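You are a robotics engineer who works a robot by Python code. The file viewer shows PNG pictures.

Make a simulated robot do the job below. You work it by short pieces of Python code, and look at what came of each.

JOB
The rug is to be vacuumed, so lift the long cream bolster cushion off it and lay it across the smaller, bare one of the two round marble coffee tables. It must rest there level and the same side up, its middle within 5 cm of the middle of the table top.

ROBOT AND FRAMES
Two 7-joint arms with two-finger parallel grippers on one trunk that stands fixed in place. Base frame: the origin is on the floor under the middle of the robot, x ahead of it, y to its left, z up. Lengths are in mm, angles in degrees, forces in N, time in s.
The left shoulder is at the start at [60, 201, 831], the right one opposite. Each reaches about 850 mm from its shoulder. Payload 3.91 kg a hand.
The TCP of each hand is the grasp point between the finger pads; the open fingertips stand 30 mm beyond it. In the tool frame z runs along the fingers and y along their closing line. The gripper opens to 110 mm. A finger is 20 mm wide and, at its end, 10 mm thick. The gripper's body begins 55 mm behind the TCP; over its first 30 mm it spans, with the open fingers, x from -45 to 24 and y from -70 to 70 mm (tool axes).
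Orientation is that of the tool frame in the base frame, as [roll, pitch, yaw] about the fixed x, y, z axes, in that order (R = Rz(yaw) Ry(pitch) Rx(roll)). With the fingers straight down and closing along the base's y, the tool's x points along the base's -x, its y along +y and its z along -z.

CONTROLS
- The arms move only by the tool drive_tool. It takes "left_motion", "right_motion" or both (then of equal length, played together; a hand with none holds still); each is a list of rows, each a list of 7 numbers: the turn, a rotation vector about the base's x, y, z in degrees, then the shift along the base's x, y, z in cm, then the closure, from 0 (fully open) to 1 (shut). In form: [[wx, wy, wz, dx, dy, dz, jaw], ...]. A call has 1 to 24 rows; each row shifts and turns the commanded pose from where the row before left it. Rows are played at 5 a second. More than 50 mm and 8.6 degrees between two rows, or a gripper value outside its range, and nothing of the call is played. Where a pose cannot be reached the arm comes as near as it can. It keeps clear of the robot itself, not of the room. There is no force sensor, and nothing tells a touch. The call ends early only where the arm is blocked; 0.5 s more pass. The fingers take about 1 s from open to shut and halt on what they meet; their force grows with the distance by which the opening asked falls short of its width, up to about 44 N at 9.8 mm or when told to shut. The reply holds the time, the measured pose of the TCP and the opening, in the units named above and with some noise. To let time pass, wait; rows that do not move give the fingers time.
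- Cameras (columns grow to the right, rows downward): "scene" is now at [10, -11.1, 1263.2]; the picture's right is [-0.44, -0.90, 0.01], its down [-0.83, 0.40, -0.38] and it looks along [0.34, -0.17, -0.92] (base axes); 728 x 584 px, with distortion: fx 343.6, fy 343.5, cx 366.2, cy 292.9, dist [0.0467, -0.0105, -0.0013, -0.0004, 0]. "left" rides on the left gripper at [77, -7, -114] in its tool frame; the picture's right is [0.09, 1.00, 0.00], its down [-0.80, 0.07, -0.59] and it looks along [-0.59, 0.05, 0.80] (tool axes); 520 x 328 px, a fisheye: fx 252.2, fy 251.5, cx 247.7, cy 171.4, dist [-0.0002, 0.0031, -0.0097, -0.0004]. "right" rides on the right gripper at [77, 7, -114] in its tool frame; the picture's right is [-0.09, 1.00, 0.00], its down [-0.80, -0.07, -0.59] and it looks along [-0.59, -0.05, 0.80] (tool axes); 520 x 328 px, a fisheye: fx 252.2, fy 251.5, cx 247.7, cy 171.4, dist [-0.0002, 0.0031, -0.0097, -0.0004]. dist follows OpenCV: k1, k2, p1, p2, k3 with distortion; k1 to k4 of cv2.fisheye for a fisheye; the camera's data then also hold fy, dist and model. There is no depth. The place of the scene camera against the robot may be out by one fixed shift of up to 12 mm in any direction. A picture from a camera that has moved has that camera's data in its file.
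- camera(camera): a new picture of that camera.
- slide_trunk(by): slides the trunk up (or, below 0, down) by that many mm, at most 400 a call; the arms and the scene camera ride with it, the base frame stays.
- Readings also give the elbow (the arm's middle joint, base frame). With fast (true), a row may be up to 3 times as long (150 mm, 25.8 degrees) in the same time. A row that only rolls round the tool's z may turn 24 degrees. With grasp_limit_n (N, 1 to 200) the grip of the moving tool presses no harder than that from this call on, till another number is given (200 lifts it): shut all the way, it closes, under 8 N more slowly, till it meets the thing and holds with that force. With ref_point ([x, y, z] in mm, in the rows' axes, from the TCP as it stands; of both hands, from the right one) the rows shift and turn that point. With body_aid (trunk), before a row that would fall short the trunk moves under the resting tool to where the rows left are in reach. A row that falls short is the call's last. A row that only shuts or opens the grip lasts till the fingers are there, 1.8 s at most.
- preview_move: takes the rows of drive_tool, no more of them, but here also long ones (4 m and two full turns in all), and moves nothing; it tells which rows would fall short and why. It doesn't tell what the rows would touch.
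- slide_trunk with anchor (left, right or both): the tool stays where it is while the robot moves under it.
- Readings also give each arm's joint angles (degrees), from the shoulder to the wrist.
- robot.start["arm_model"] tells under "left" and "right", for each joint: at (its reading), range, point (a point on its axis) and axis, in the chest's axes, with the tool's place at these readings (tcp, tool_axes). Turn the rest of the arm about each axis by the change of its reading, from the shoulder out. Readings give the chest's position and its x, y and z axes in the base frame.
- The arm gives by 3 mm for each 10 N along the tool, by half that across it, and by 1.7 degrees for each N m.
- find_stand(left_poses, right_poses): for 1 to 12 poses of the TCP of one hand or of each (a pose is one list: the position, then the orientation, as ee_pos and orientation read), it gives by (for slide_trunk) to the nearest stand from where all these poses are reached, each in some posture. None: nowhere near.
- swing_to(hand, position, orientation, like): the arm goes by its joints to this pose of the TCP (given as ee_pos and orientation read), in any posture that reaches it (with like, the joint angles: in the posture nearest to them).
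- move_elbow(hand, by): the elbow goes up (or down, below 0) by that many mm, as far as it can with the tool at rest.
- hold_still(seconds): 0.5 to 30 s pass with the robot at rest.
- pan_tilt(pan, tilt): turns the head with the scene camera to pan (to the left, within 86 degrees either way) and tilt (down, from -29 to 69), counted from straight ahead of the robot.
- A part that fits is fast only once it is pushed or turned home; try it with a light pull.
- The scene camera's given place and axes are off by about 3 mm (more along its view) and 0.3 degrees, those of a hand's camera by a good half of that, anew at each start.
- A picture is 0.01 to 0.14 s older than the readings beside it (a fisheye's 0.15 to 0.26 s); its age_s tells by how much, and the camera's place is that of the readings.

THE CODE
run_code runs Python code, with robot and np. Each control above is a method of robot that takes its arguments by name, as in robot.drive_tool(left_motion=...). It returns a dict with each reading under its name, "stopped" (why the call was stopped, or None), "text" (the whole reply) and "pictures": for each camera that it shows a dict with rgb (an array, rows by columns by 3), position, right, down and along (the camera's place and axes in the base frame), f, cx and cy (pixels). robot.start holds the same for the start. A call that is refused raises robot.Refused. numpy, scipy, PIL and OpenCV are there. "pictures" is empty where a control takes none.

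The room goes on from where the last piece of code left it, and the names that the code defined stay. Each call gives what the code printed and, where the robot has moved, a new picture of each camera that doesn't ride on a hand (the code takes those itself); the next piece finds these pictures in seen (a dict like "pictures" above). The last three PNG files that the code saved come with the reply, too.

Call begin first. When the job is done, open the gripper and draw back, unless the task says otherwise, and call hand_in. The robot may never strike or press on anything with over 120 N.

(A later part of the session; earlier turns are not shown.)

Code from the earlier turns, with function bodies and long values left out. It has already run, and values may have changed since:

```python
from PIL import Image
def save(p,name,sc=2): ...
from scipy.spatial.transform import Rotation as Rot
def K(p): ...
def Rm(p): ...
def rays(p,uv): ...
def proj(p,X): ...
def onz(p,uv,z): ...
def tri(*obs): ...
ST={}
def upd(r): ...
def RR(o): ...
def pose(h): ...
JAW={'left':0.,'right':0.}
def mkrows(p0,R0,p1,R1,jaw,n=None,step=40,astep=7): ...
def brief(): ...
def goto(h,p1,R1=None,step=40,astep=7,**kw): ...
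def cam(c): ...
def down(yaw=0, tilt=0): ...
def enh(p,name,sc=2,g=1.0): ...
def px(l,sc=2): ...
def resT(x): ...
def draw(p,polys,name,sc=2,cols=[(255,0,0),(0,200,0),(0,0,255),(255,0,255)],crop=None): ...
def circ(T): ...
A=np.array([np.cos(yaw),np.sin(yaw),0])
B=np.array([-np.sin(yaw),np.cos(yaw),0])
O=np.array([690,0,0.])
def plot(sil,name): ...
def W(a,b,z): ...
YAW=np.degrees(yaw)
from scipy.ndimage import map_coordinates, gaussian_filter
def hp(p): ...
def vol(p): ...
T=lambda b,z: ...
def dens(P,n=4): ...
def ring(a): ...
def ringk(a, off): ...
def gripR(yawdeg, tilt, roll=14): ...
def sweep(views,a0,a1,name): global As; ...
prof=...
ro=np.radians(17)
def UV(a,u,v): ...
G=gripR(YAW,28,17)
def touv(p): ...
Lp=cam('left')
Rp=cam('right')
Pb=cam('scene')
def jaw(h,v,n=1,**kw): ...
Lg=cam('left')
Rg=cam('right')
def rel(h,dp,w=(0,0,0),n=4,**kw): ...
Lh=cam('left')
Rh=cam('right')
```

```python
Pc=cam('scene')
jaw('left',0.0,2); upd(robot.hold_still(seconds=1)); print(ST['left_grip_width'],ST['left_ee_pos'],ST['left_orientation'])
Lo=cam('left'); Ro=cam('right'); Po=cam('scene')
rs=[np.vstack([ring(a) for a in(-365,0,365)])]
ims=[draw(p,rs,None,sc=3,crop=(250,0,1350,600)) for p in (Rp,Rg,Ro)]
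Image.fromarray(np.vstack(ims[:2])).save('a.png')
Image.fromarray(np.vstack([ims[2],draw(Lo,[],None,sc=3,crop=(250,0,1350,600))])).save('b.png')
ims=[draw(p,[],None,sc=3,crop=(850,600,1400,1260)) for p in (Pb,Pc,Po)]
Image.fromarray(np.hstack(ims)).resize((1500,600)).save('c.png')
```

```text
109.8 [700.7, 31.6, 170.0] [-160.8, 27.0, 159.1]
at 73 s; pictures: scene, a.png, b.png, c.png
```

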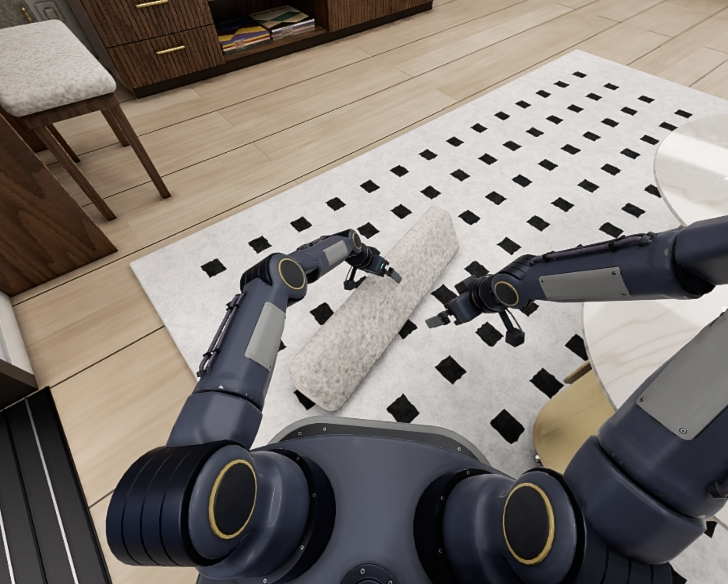

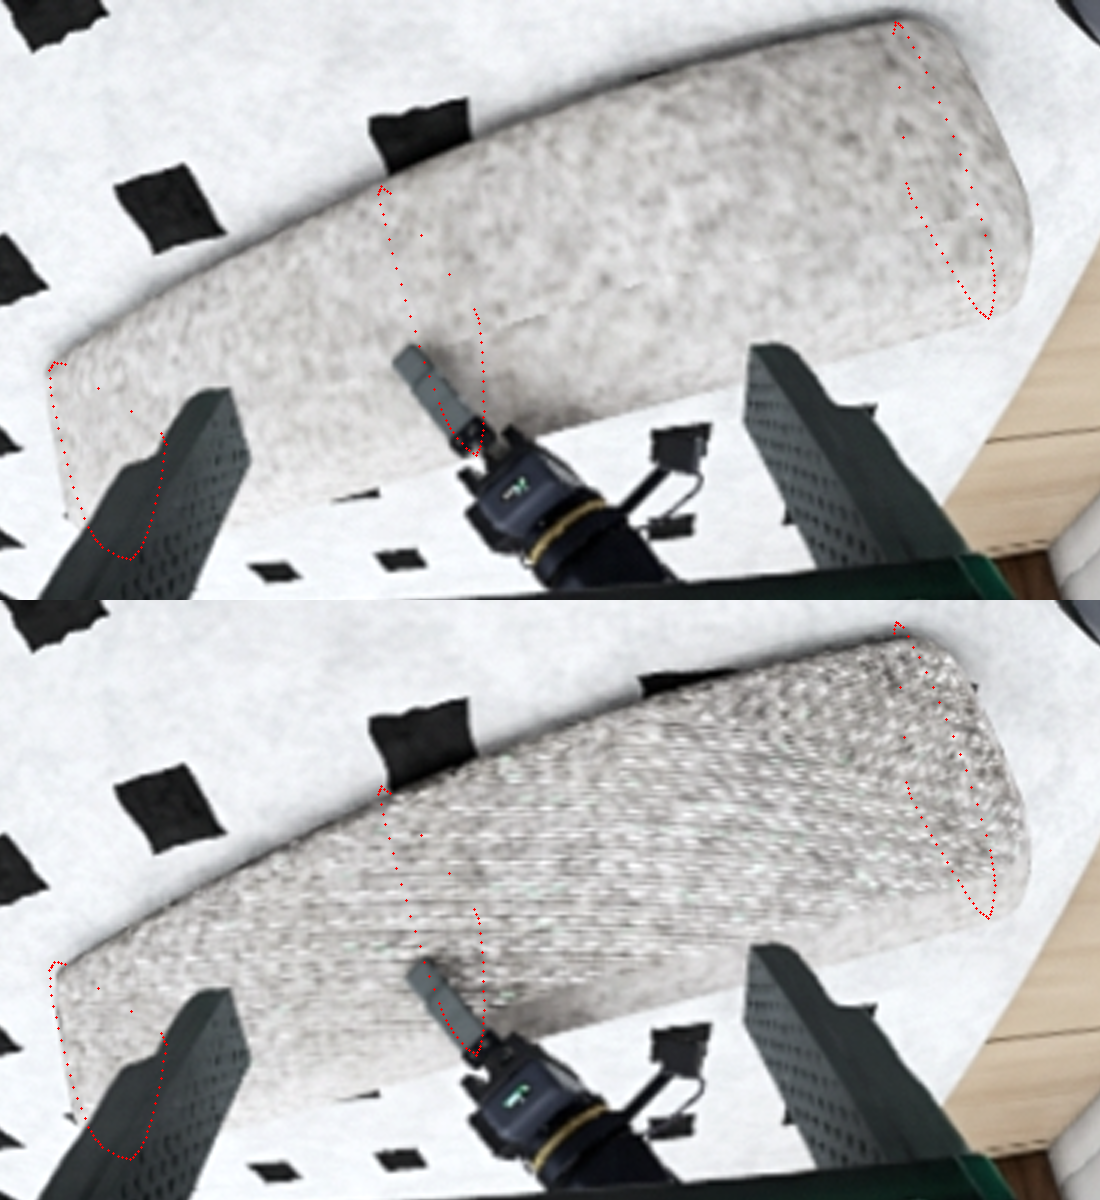

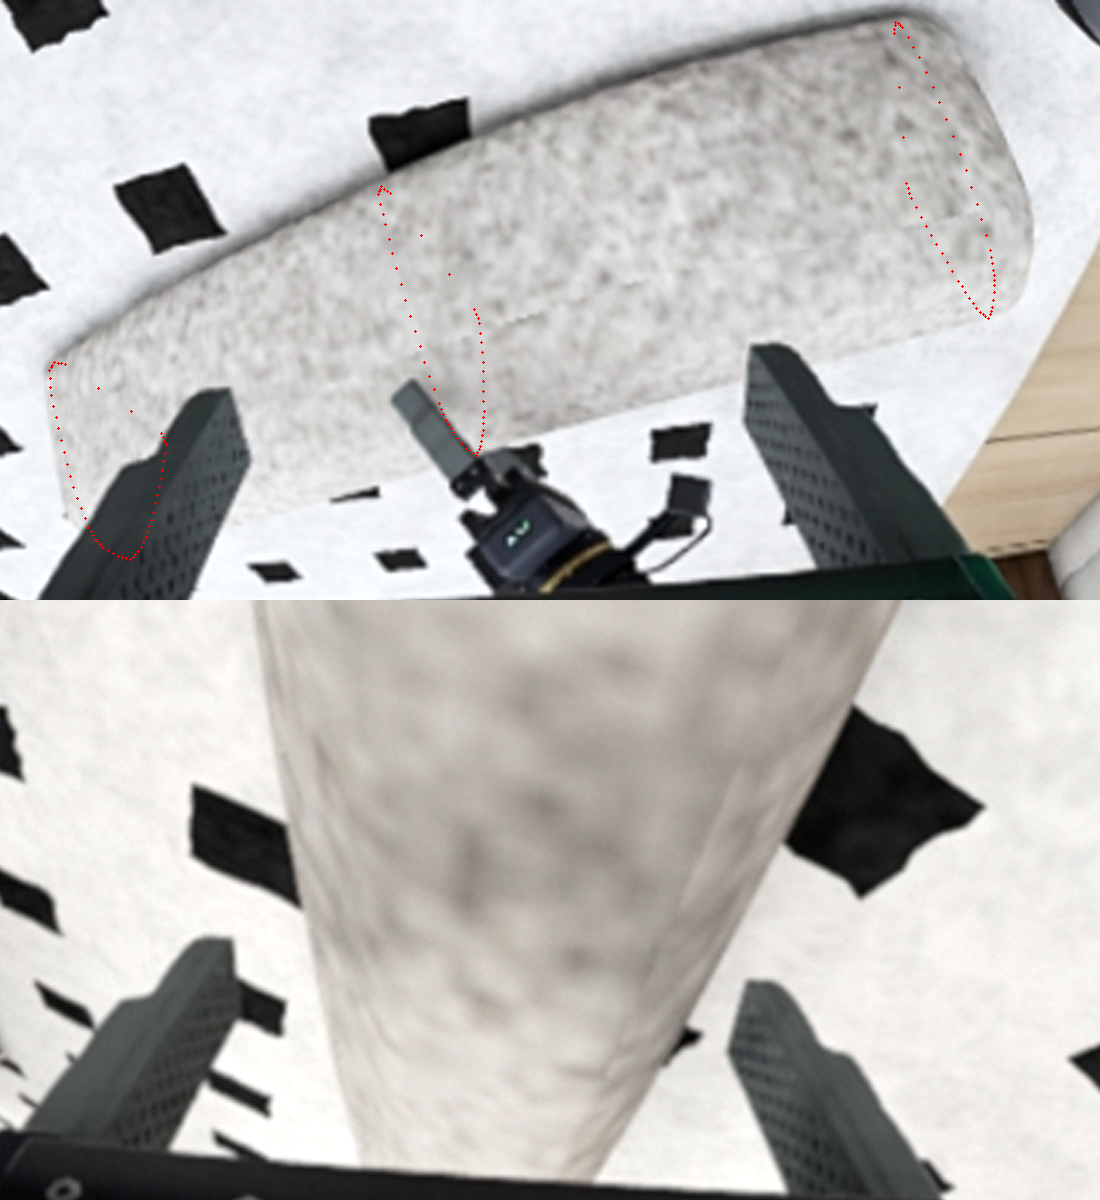

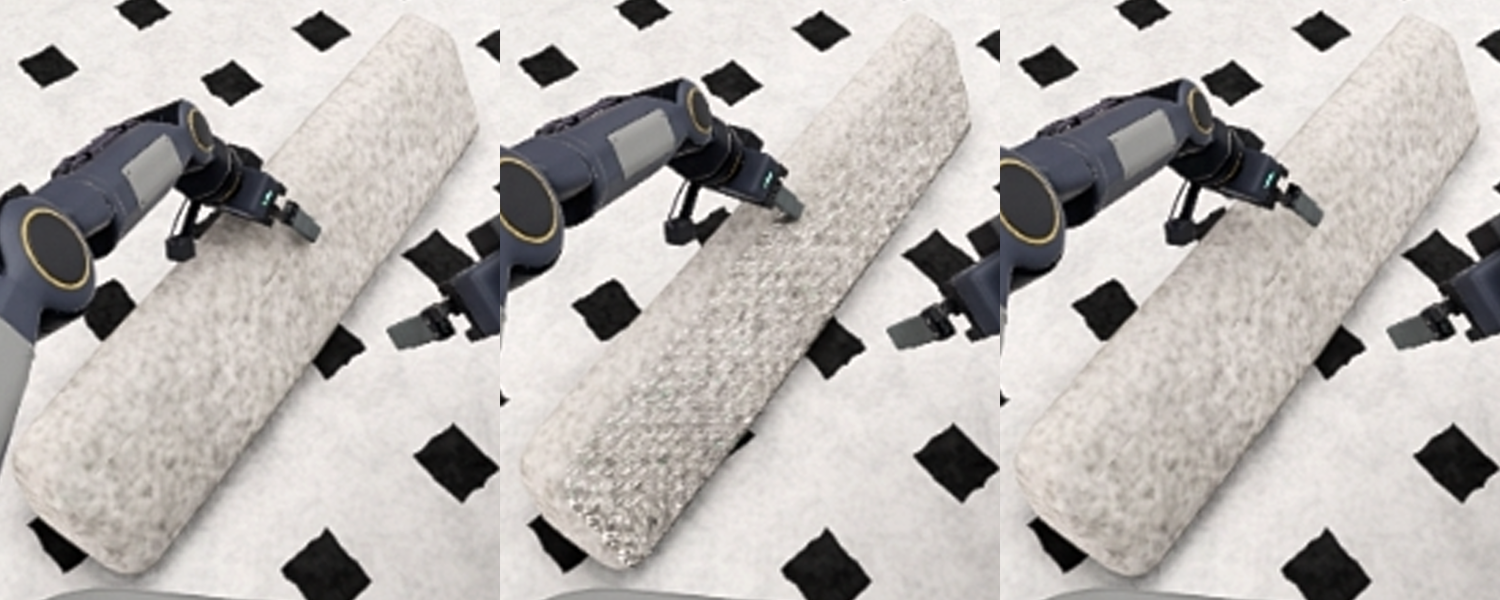

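```python
G0=gripR(YAW,0,17)
goto('left',UV(-8,-9,235),G,step=25)
goto('left',UV(-290,-9,225),G0)
goto('left',UV(-290,-9.5,170),G0,step=20)
goto('left',UV(-290,-9.5,137),G0,step=10); upd(robot.hold_still(seconds=0.5))
def rep(h='left',tag=''): print(tag,ST[h+'_grip_width'],touv(ST[h+'_ee_pos']),ST[h+'_ee_pos'],ST[h+'_orientation'],ST['stopped'] or '')
rep(tag='open'); brief()
Lp=cam('left'); draw(Lp,[ring(a) for a in(-290,-200)],'a.png')
```

```text
open 109.8 [-290.4   -9.2  136.3] [453.4, 171.2, 133.0] [-163.1, -0.1, 149.7] 
left [453.4, 171.2, 133.0] [-163.1, -0.1, 149.7] w 109.8 q [13.4, 76.5, 1.5, 83.0, -19.4, 29.4, -23.8] elb [379.5, 298.9, 601.2]
right [448.3, -139.7, 380.3] [179.6, 25.1, -140.0] w 109.9 q [11.4, 34.8, 13.3, 119.3, -49.5, 12.3, 2.6] elb [249.8, -331.8, 800.4]
t 79.4 trunk [0.0, 590.0] stopped None
at 79 s; pictures: scene, a.png
```

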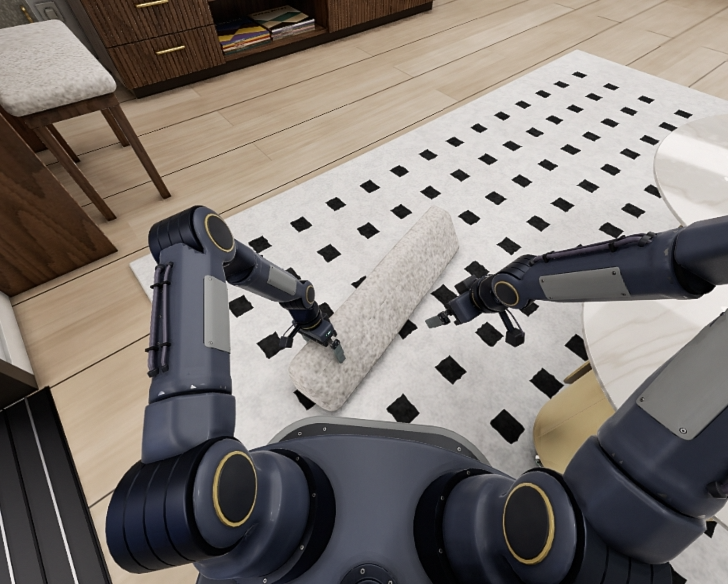

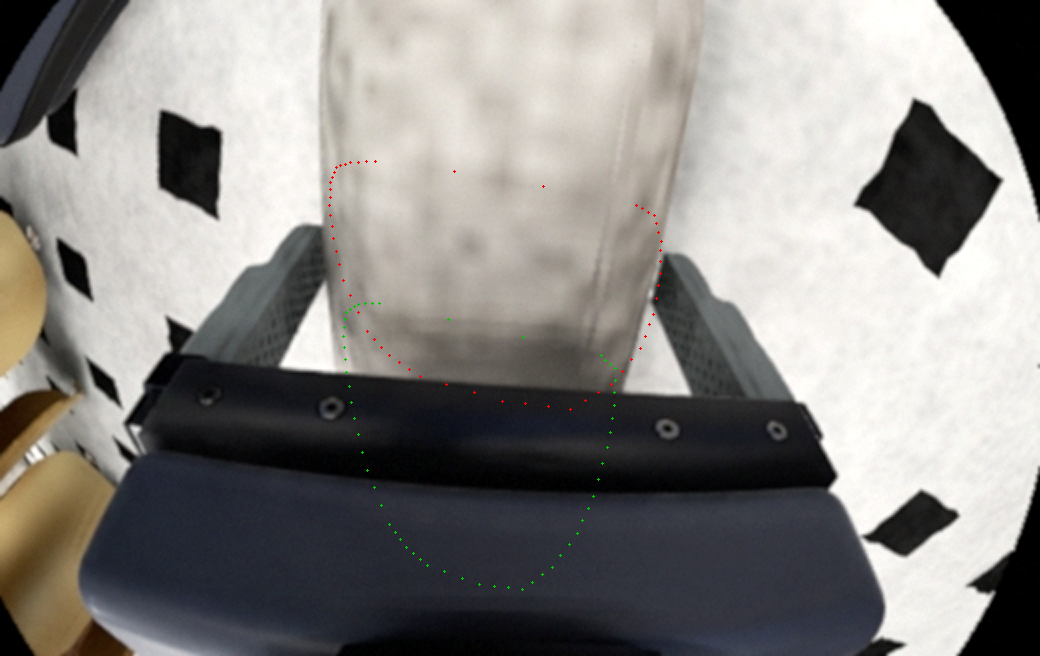

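```python
Uh=UV(0,1,0)-UV(0,0,0); Vh=UV(0,0,1)-UV(0,0,0)
rel('left',-2*Uh-4*Vh,n=2); rep(tag='open')
z0=ST['left_ee_pos'][2]
jaw('left',1.0,3); rep(tag='shut')
upd(robot.hold_still(seconds=0.5)); rep(tag='shut')
for i in range(1,8):
    rel('left',[0,0,3],n=1); rep(tag='%d lag %.1f'%(3*i,ST['left_ee_pos'][2]-z0-3*i))
Lh=cam('left'); enh(Lh,'a.png'); Rh=cam('right'); draw(Rh,rs,'b.png')
```

```text
open 109.8 [-287.8  -10.   131.2] [454.5, 168.0, 128.4] [-163.1, -0.1, 149.8] 
shut 80.6 [-289.  -12.  133.] [452.8, 167.4, 130.7] [-162.1, 0.0, 150.3] 
shut 80.0 [-289.   -12.2  133.4] [452.8, 167.3, 131.1] [-161.9, -0.1, 150.2] 
3 lag 3.5 79.4 [-289.6  -13.8  136.9] [452.0, 167.2, 134.9] [-161.5, -0.2, 150.1] 
6 lag 1.4 79.1 [-288.1  -15.1  137.4] [452.8, 165.5, 135.8] [-161.6, 0.0, 150.1] 
9 lag -0.1 79.0 [-289.5  -15.8  138.7] [451.4, 165.9, 137.3] [-161.4, -0.2, 150.0] 
12 lag 4.0 70.3 [-288.5  -10.4  147.8] [456.2, 172.2, 144.4] [-162.6, 0.1, 150.2] 
15 lag 4.2 68.8 [-289.2  -14.   150.1] [454.2, 170.1, 147.6] [-162.6, 0.1, 150.0] 
18 lag 3.0 68.2 [-288.8  -15.   151.6] [454.3, 169.5, 149.4] [-162.4, -0.1, 149.9] 
21 lag 2.0 67.8 [-289.   -17.8  152.9] [453.0, 167.6, 151.4] [-162.1, 0.0, 150.0]
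at 87 s; pictures: scene, a.png, b.png
```

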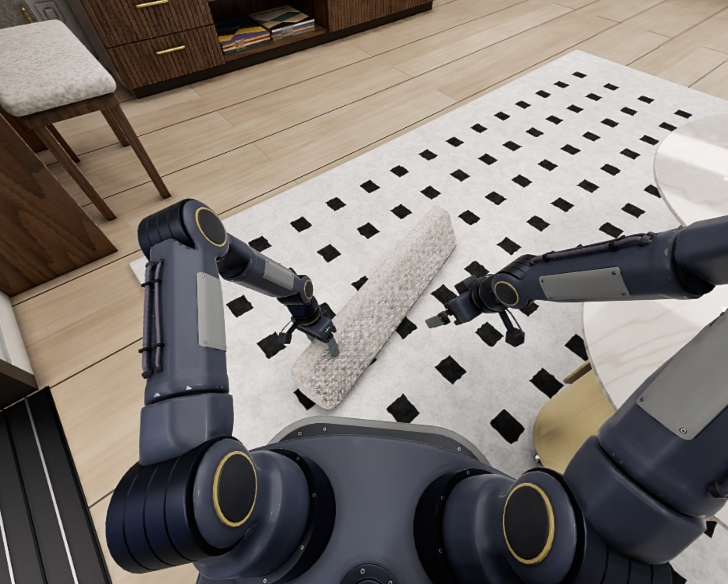

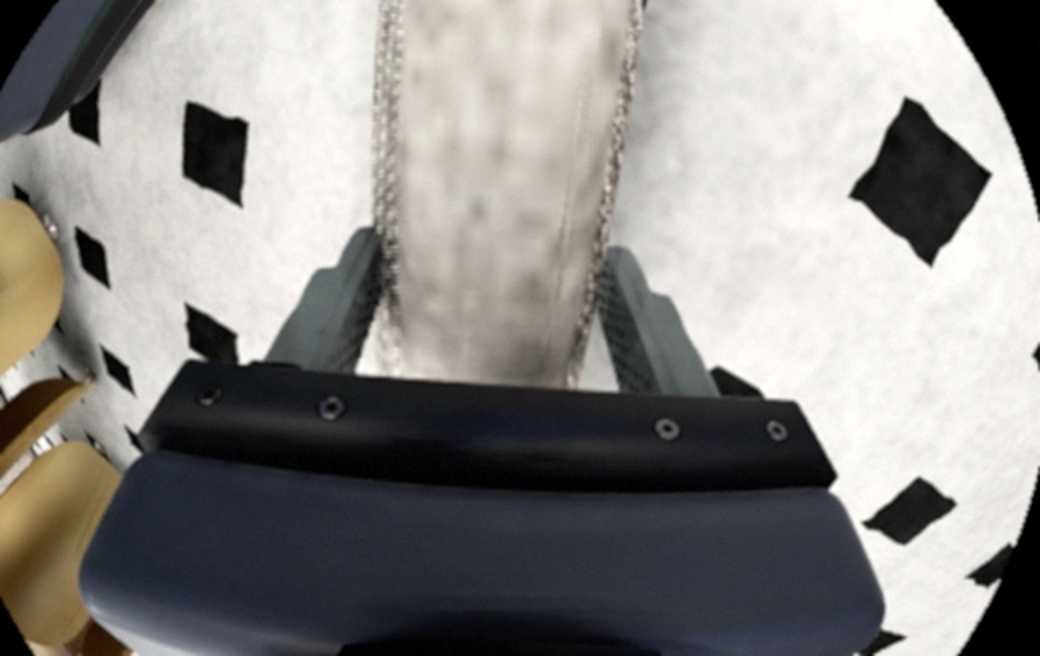

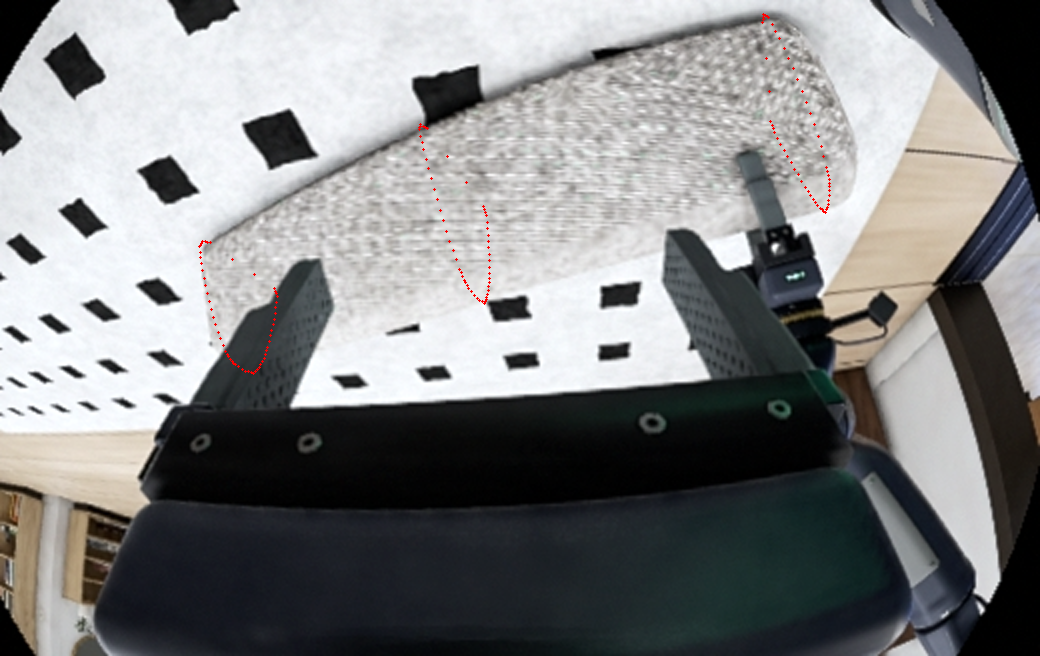

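```python
upd(robot.hold_still(seconds=0.5)); rep(tag='shut')
jaw('left',0.0,2); upd(robot.hold_still(seconds=0.5)); rep(tag='open')
z0=ST['left_ee_pos'][2]
for i in range(1,6):
    rel('left',[0,0,3],n=1); rep(tag='%d lag %.1f'%(3*i,ST['left_ee_pos'][2]-z0-3*i))
Lo=cam('left'); draw(Lo,[ring(a) for a in(-290,-200)],'a.png')
```

```text
shut 67.8 [-289.   -18.5  153.1] [452.7, 167.1, 151.8] [-162.4, 0.0, 150.1] 
open 109.9 [-290.1  -18.7  151.8] [451.4, 167.2, 150.6] [-162.8, 0.1, 150.1] 
3 lag 0.6 109.9 [-289.2  -20.1  155.1] [452.0, 166.4, 154.2] [-162.8, 0.1, 150.1] 
6 lag -2.0 109.9 [-289.3  -18.8  155.9] [452.6, 167.7, 154.6] [-162.8, 0.1, 150.1] 
9 lag 0.7 109.9 [-288.5  -21.9  160.9] [452.6, 166.0, 160.3] [-162.8, 0.1, 150.1] 
12 lag 0.2 109.9 [-288.8  -22.2  163.4] [452.6, 166.5, 162.8] [-162.8, 0.1, 150.1] 
15 lag -0.9 109.9 [-289.6  -23.3  165.1] [451.6, 166.5, 164.7] [-162.8, 0.1, 150.1]
at 92 s; pictures: scene, a.png
```

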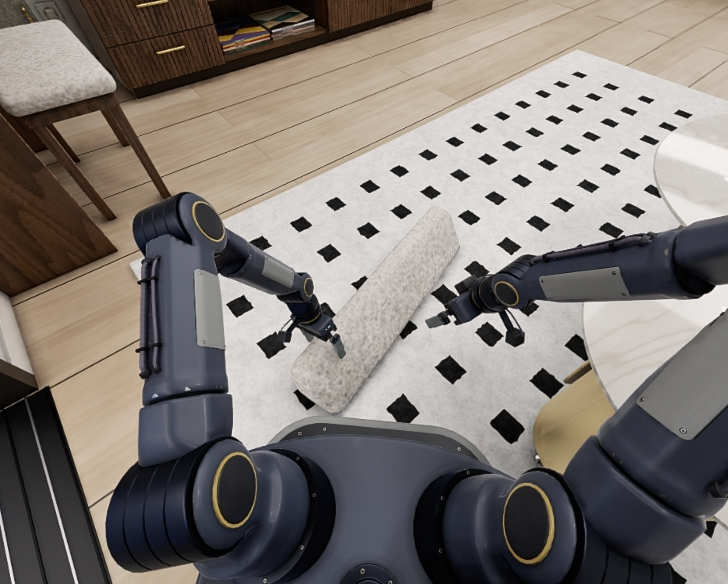

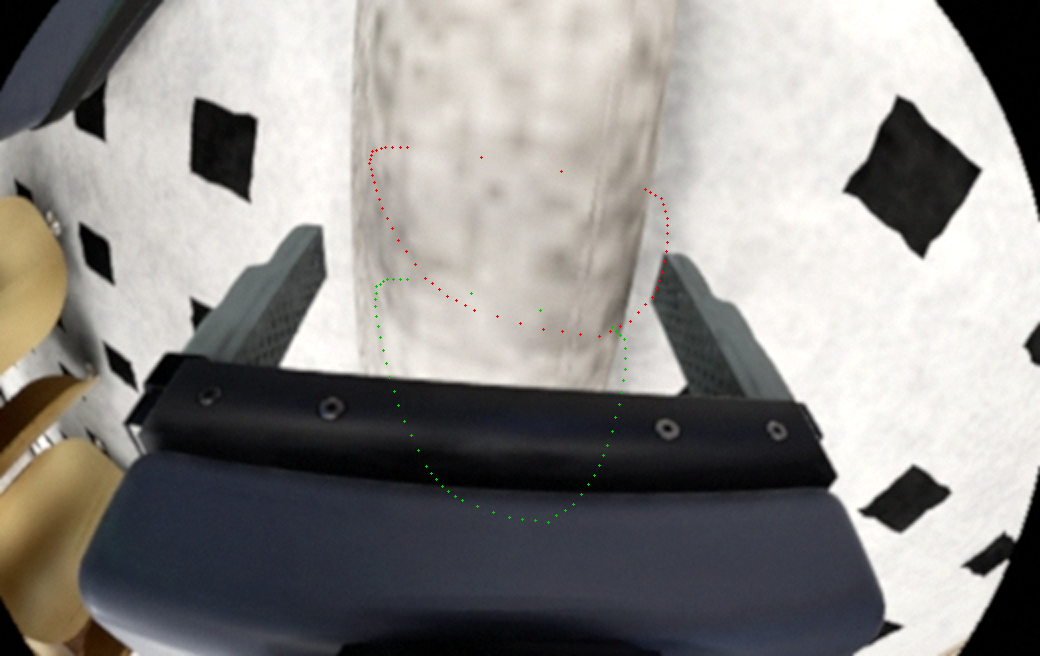

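```python
goto('left',UV(-290,-19,160),G0,step=20)
goto('left',UV(-290,-19,134),G0,step=8); upd(robot.hold_still(seconds=0.5)); rep(tag='open')
ims=[cam('left')]; rims=[cam('right')]
for F in (6,12,18,25,33,44):
    jaw('left',1.0,2,grasp_limit_n=F); upd(robot.hold_still(seconds=1.0)); rep(tag=str(F)); ims.append(cam('left')); rims.append(cam('right'))
t=[draw(p,[],None,sc=2,crop=(250,0,750,400)) for p in ims[1:]]
Image.fromarray(np.vstack([np.hstack(t[:3]),np.hstack(t[3:])])).save('a.png')
t=[draw(p,[ring(-365)],None,sc=3,crop=(850,0,1350,400)) for p in rims[1:]]
Image.fromarray(np.vstack([np.hstack(t[:3]),np.hstack(t[3:])])).save('b.png')
```

```text
open 109.9 [-290.1  -19.7  133.7] [448.3, 161.7, 133.6] [-163.2, -0.1, 150.0] 
6 95.6 [-289.   -19.1  135.3] [449.8, 162.1, 135.0] [-162.9, 0.2, 150.4] 
12 85.8 [-289.9  -18.7  135.9] [449.3, 163.0, 135.4] [-163.2, 0.1, 150.4] 
18 80.2 [-289.6  -18.   136.3] [449.9, 163.5, 135.6] [-162.8, -0.2, 150.4] 
25 78.1 [-289.6  -18.3  136.7] [449.8, 163.4, 136.1] [-162.6, 0.1, 150.6] 
33 77.0 [-289.5  -18.2  136.9] [450.0, 163.5, 136.2] [-162.4, -0.2, 150.6] 
44 76.3 [-290.1  -17.3  136.2] [449.8, 164.3, 135.3] [-162.0, -0.2, 150.4]
at 107 s; pictures: scene, a.png, b.png
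```

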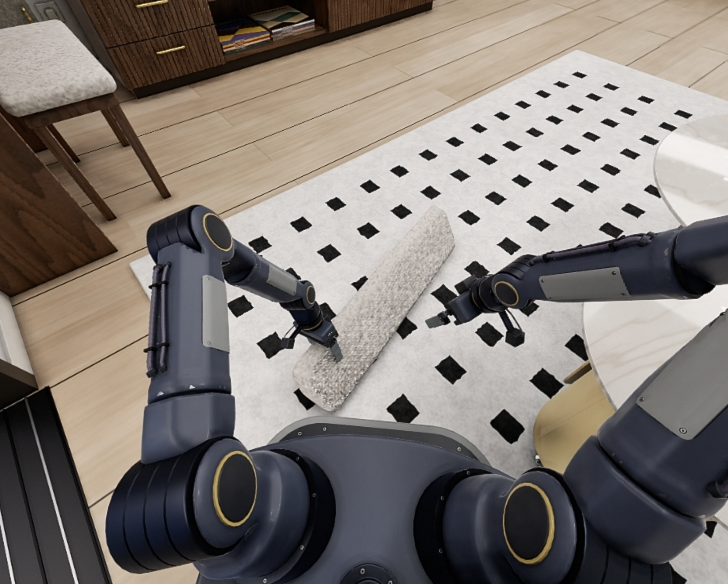

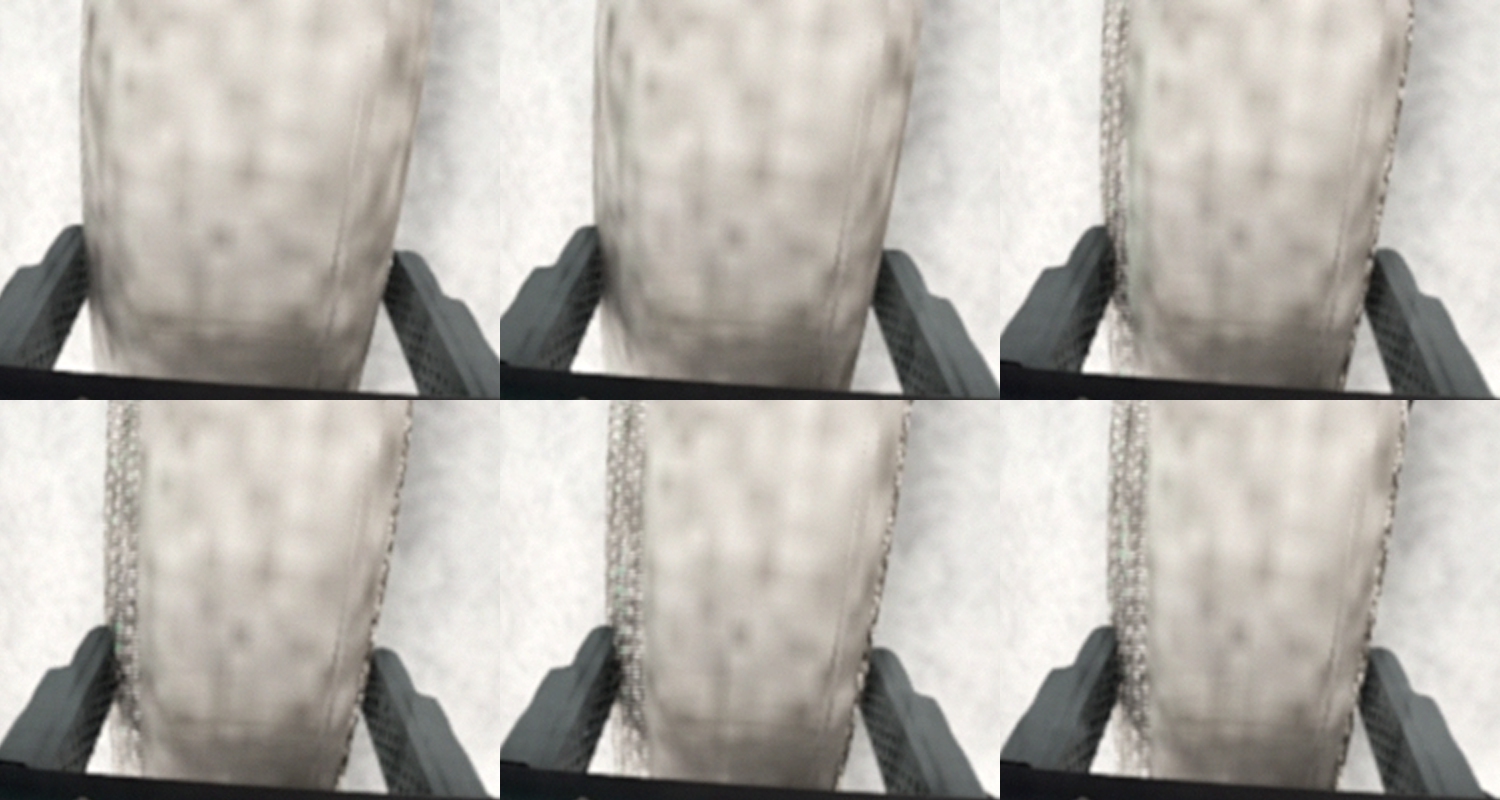

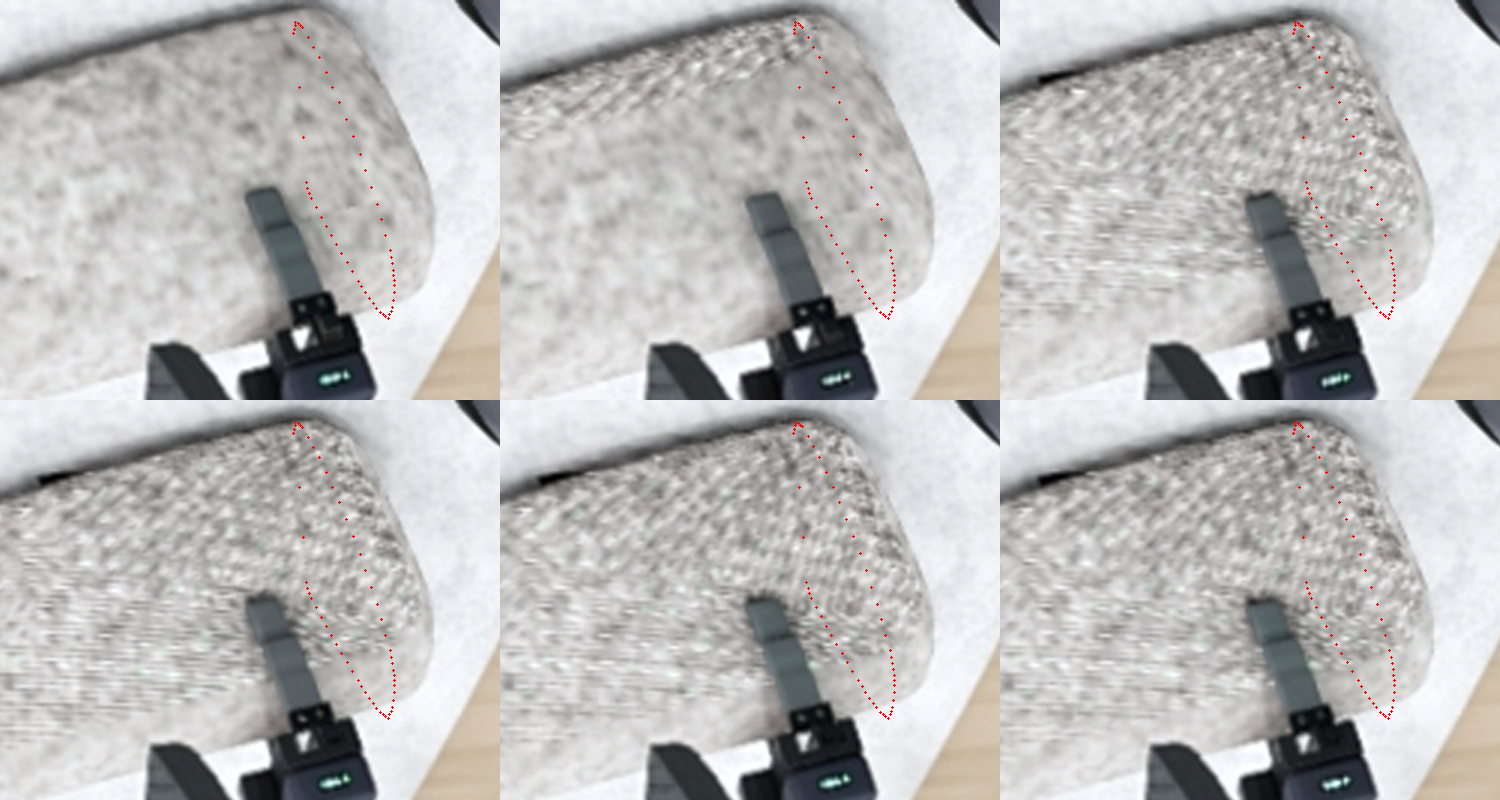

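```python
jaw('left',0.0,2,grasp_limit_n=200); upd(robot.hold_still(seconds=0.5)); rep(tag='open')
rel('left',-8*Vh,n=3); rep(tag='-8')
rel('left',-7*Vh,n=3); rep(tag='-15')
La=cam('left')
jaw('left',1.0,2,grasp_limit_n=20); rep(tag='20N')
jaw('left',1.0,2,grasp_limit_n=200); rep(tag='44N')
Lb=cam('left')
z0=ST['left_ee_pos'][2]
for i in range(1,3):
    rel('left',[0,0,10],n=6); rep(tag='%d dz %.1f'%(10*i,ST['left_ee_pos'][2]-z0))
Lc=cam('left')
t=[draw(p,[],None,sc=2,crop=(250,0,750,400)) for p in (La,Lb,Lc)]
Image.fromarray(np.hstack(t)).save('a.png')
Rh=cam('right'); draw(Rh,rs,'b.png')
```

```text
open 110.2 [-289.2  -18.4  133.8] [449.7, 162.4, 133.3] [-163.0, 0.1, 150.2] 
-8 110.2 [-291.   -19.7  127.2] [446.6, 160.5, 127.4] [-162.4, 0.1, 150.2] 
-15 110.2 [-289.7  -19.4  122.5] [447.2, 158.9, 122.8] [-161.9, 0.1, 150.1] 
20N 88.9 [-290.8  -17.6  120.4] [446.8, 160.4, 120.3] [-162.4, 0.2, 150.4] 
44N 84.1 [-289.3  -16.7  121.4] [448.6, 160.7, 121.0] [-161.5, 0.0, 150.5] 
10 dz 10.3 81.3 [-288.8  -24.6  129.8] [446.5, 156.0, 131.3] [-161.3, -0.1, 150.5] 
20 dz 21.4 78.0 [-290.   -23.6  141.7] [447.7, 160.5, 142.4] [-162.5, 0.3, 150.3]
at 117 s; pictures: scene, a.png, b.png
```

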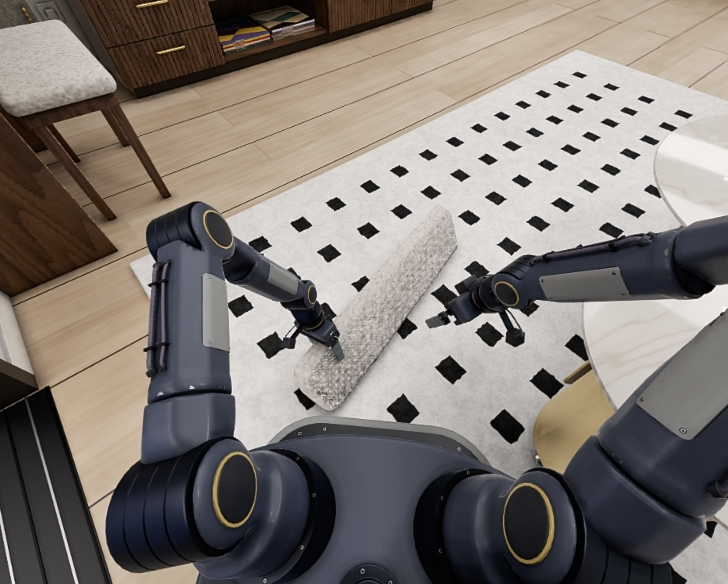

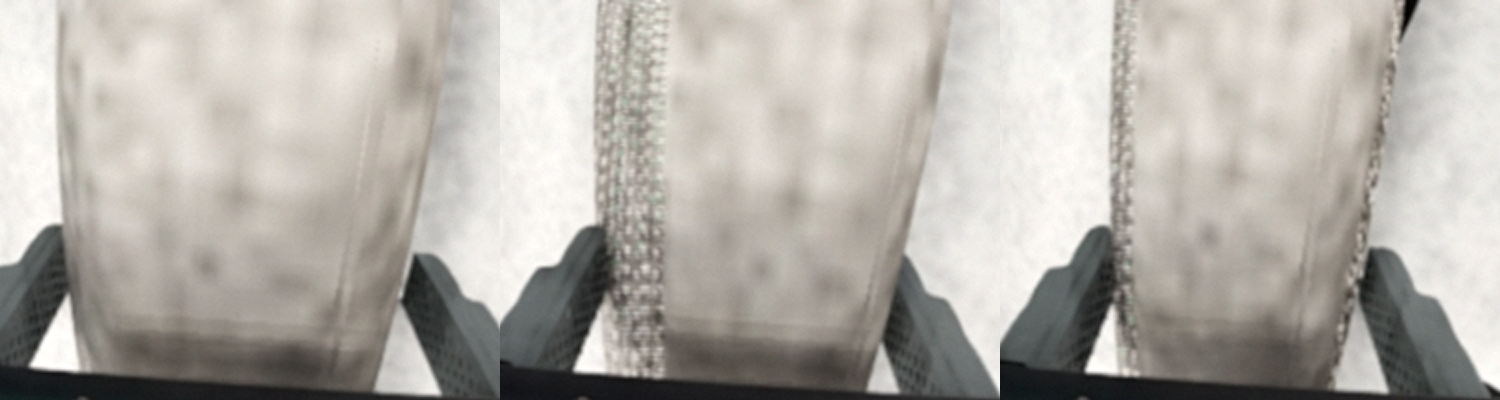

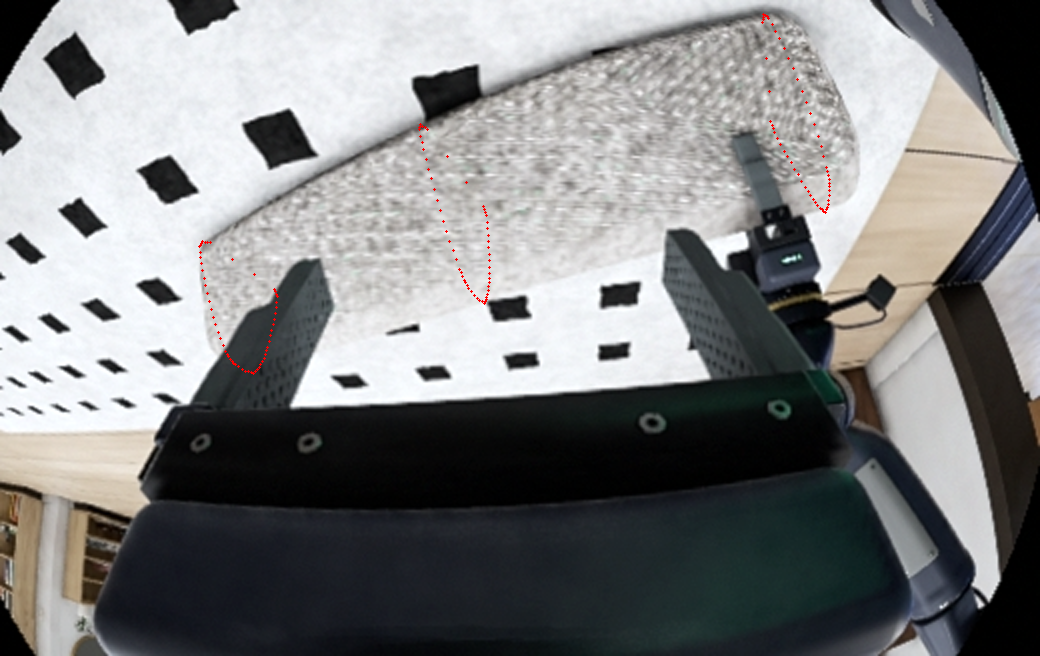

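```python
ims=[]
for i in range(3,6):
    rel('left',8*Vh,n=6); rep(tag='%d dz %.1f'%(10*i,ST['left_ee_pos'][2]-z0)); ims.append(cam('left'))
    if ST['left_grip_width']<62: break
t=[draw(p,[],None,sc=2,crop=(250,0,750,400)) for p in ims]
Image.fromarray(np.hstack(t)).save('a.png')
Rh=cam('right'); draw(Rh,rs,'b.png')
```

```text
30 dz 28.8 68.8 [-289.5  -23.8  149.4] [449.2, 162.0, 149.8] [-162.4, -0.2, 150.6] 
40 dz 33.2 67.2 [-290.6  -27.1  152.9] [447.1, 160.7, 154.2] [-162.3, -0.3, 150.4] 
50 dz 41.0 66.0 [-288.8  -25.9  161.5] [450.5, 163.0, 162.0] [-162.7, -0.1, 150.0]
at 123 s; pictures: scene, a.png, b.png
```

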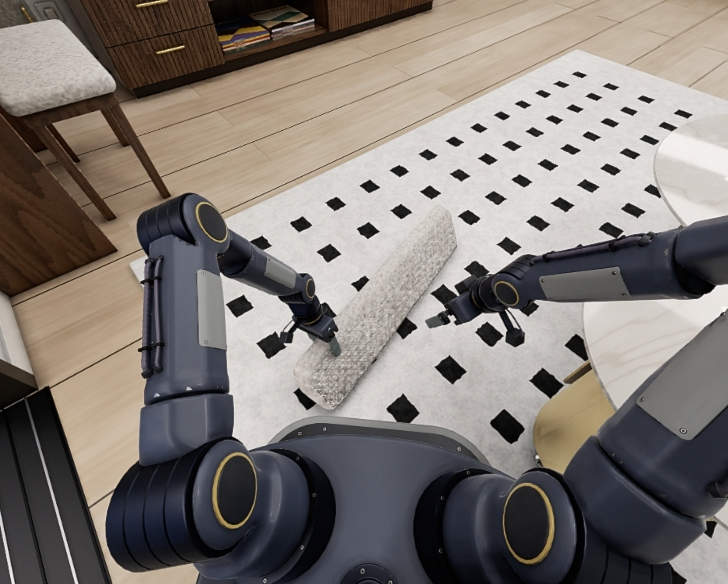

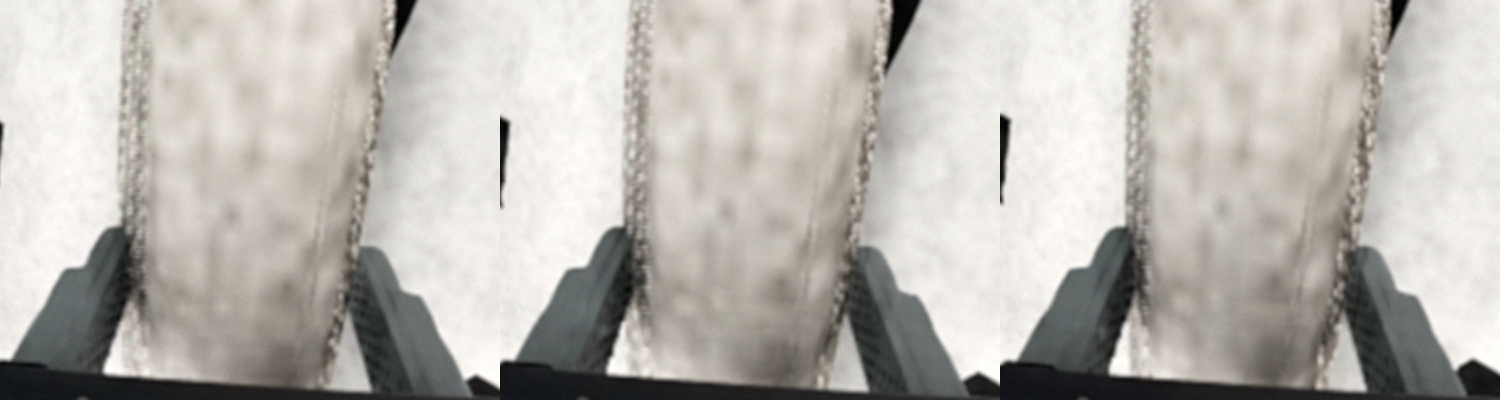

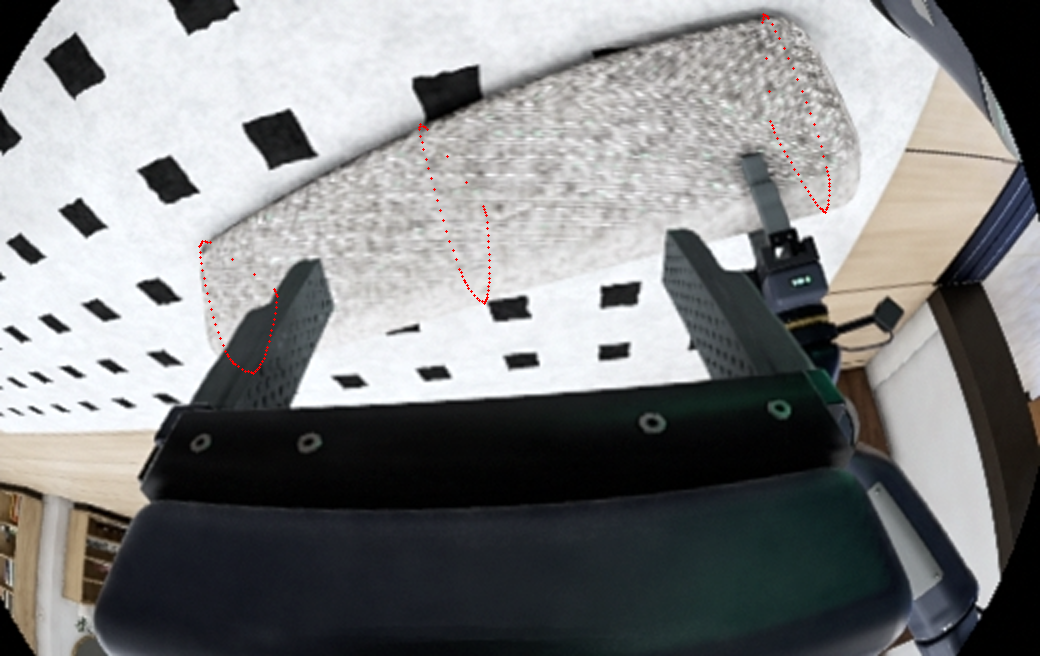

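```python
ims=[]
for i in range(2):
    rel('left',[0,0,9],n=6); rep(tag='dz %.1f'%(ST['left_ee_pos'][2]-z0)); ims.append(cam('left'))
    if ST['left_grip_width']<58: break
t=[draw(p,[],None,sc=2,crop=(150,0,850,400)) for p in ims]
Image.fromarray(np.hstack(t)).save('a.png')
Rh=cam('right'); draw(Rh,rs,'b.png')
```

```text
dz 49.1 66.0 [-289.2  -28.7  169.1] [450.0, 162.8, 170.1] [-162.6, -0.3, 150.4] 
dz 58.6 66.0 [-290.   -30.9  178.4] [449.6, 163.7, 179.6] [-162.8, -0.4, 150.4]
at 126 s; pictures: scene, a.png, b.png
```

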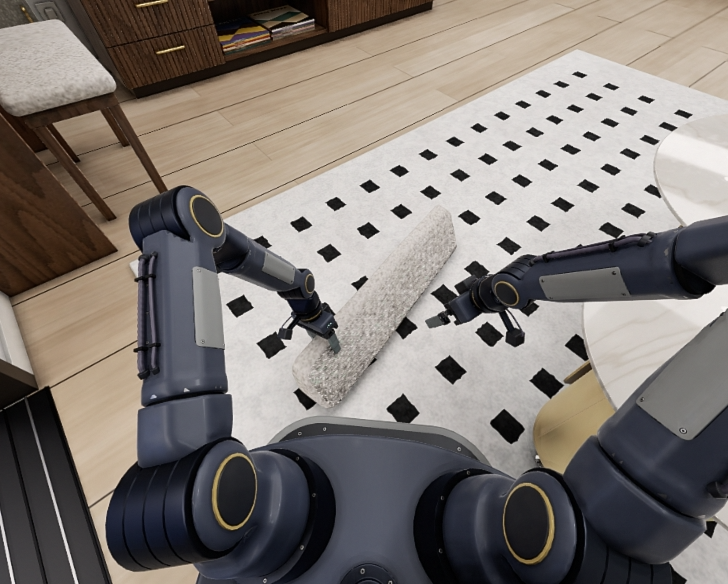

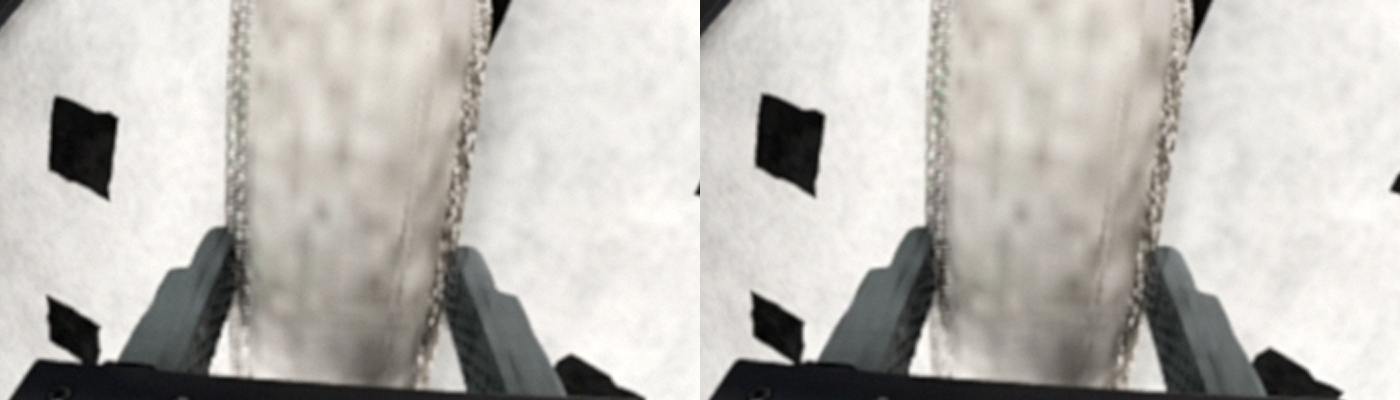

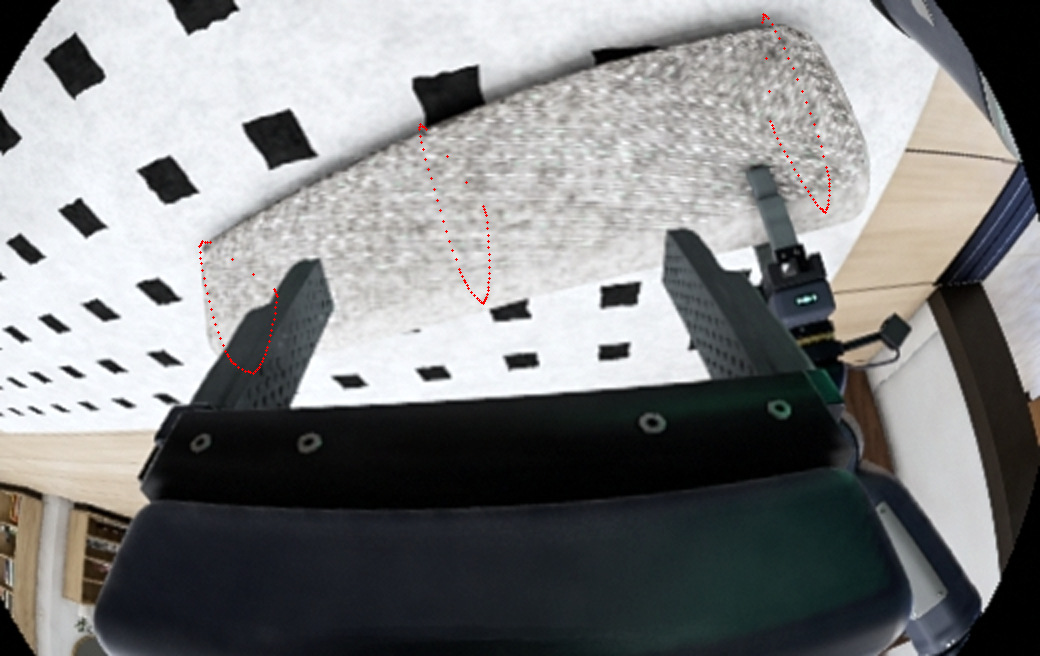

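```python
from scipy.optimize import minimize
Lhold=ims[-1]
MB=np.c_[A,B,[0,0,1]]
def sec_pts(a0,a1,b0,b1,da=1.5,db=1.5):
    top=prof[5:13][::-1]
    bb=np.arange(b0,b1,db); zz=np.interp(bb,top[:,0],top[:,1]); aa=np.arange(a0,a1,da)
    return np.array([(a,b,z) for a in aa for b,z in zip(bb,zz)]),(len(aa),len(bb))
def gimg(p,s=1.0): return gaussian_filter(p['rgb'].astype(float).mean(2),s)
def samp(g,p,X,shape,hs=6):
    uv=proj(p,X); v=map_coordinates(g,[uv[:,1],uv[:,0]],order=1,mode='nearest').reshape(shape)
    v=v-gaussian_filter(v,hs); return v/np.linalg.norm(v)
def place(Q,x,c):
    R=Rot.from_euler('xyz',x[3:6],degrees=True)
    return O+(R.apply(Q-c)+c+x[:3])@MB.T
Q,sh=sec_pts(-365,-290,8,60); c=np.array([-290,30,120.])
ref=samp(gimg(Lp),Lp,O+Q@MB.T,sh)
def align(p,x0s):
    g=gimg(p); best=[]
    for x0 in x0s:
        f=lambda x:-(samp(g,p,place(Q,x,c),sh)*ref).sum()
        r=minimize(f,np.array(x0,float),method='Powell',options=dict(xtol=.02,ftol=1e-4,direc=np.eye(6)*1.5)); best.append((r.fun,r.x))
    best.sort(key=lambda t:t[0]); return best[:3]
for nm,p,st in (('La',La,[(0,-9,0,0,0,0),(0,-12,0,0,0,0)]),('Lb',Lb,[(0,-9,0,0,0,0),(0,-5,0,-3,0,0)]),('Lc',Lc,[(0,b,z,r_,0,0) for b in(-10,-16) for z in (4,10) for r_ in (0,8)]),('hold',Lhold,[(0,b,z,r_,2,0) for b in(-8,-14) for z in (24,30) for r_ in (2,8)])):
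    print(nm,[(round(f,2),x) for f,x in align(p,st)])
```

```text
La [(np.float64(-0.86), array([ -5.2, -15.7, -10.4,  -3.2,   7.8,  -0.9])), (np.float64(-0.86), array([ -5.6, -13.6, -10.9,  -1.3,   8.4,   0. ]))]
Lb [(np.float64(-0.78), array([  9.3,  -6.1, -18.6,  -2.6,  -4.9,   0.7])), (np.float64(-0.6), array([ -9.1,  -5.4, -10.4,  -0.4,   9.9,   1.2]))]
Lc [(np.float64(-0.79), array([  9. ,  -1.2,  11.5,  17.5, -12.1,   3.6])), (np.float64(-0.79), array([  9. ,  -1.3,  11.5,  17.5, -12.2,   3.7])), (np.float64(-0.79), array([  9. ,  -1.1,  11.5,  17.6, -12.2,   3.7]))]
hold [(np.float64(-0.62), array([ 8.5, -6. , 15.6, 18.1, -2.4,  0.7])), (np.float64(-0.62), array([ 8.5, -6.3, 15.1, 17.7, -2.1,  0.6])), (np.float64(-0.62), array([ 8.2, -5.4, 16.1, 18.7, -2.2,  0.7]))]
at 126 s; pictures: none, as the robot has not moved
```

```python
p0,R0_=pose('left'); Fp=W(390,-20,10); Fp[2]=p0[2]
Rz=Rot.from_euler('z',-6,degrees=True); p1=Fp+Rz.apply(p0-Fp)
rel('left',p1-p0,w=(0,0,-6),n=14); rep(tag='pivot')
if ST['left_grip_width']>63:
    A1=Rz.apply(A)
    rel('left',-85*A1,n=14); rep(tag='pull')
if ST['left_grip_width']>63:
    rel('left',-85*A1,n=14); rep(tag='pull')
brief()
Lh=cam('left'); enh(Lh,'a.png'); Rh=cam('right'); enh(Rh,'b.png')
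```

```text
pivot 65.9 [-281.1   36.   200.4] [492.3, 220.4, 181.1] [-162.7, -0.1, 144.2] 
pull 65.9 [-365.2   46.4  204.3] [424.8, 271.8, 181.8] [-162.8, 0.2, 144.7] 
pull 65.8 [-452.4   55.3  205.8] [353.6, 322.9, 180.6] [-163.1, 0.1, 144.5] 
left [353.6, 322.9, 180.6] [-163.1, 0.1, 144.5] w 65.8 q [34.2, 58.7, 1.5, 100.8, -27.3, 28.2, -42.0] elb [297.8, 414.8, 665.7]
right [448.3, -139.7, 380.3] [179.8, 25.1, -140.0] w 109.9 q [11.2, 35.1, 12.9, 119.3, -49.7, 11.9, 2.8] elb [251.9, -332.6, 802.6]
t 135.1 trunk [0.0, 590.0] stopped None
at 135 s; pictures: scene, a.png, b.png
```

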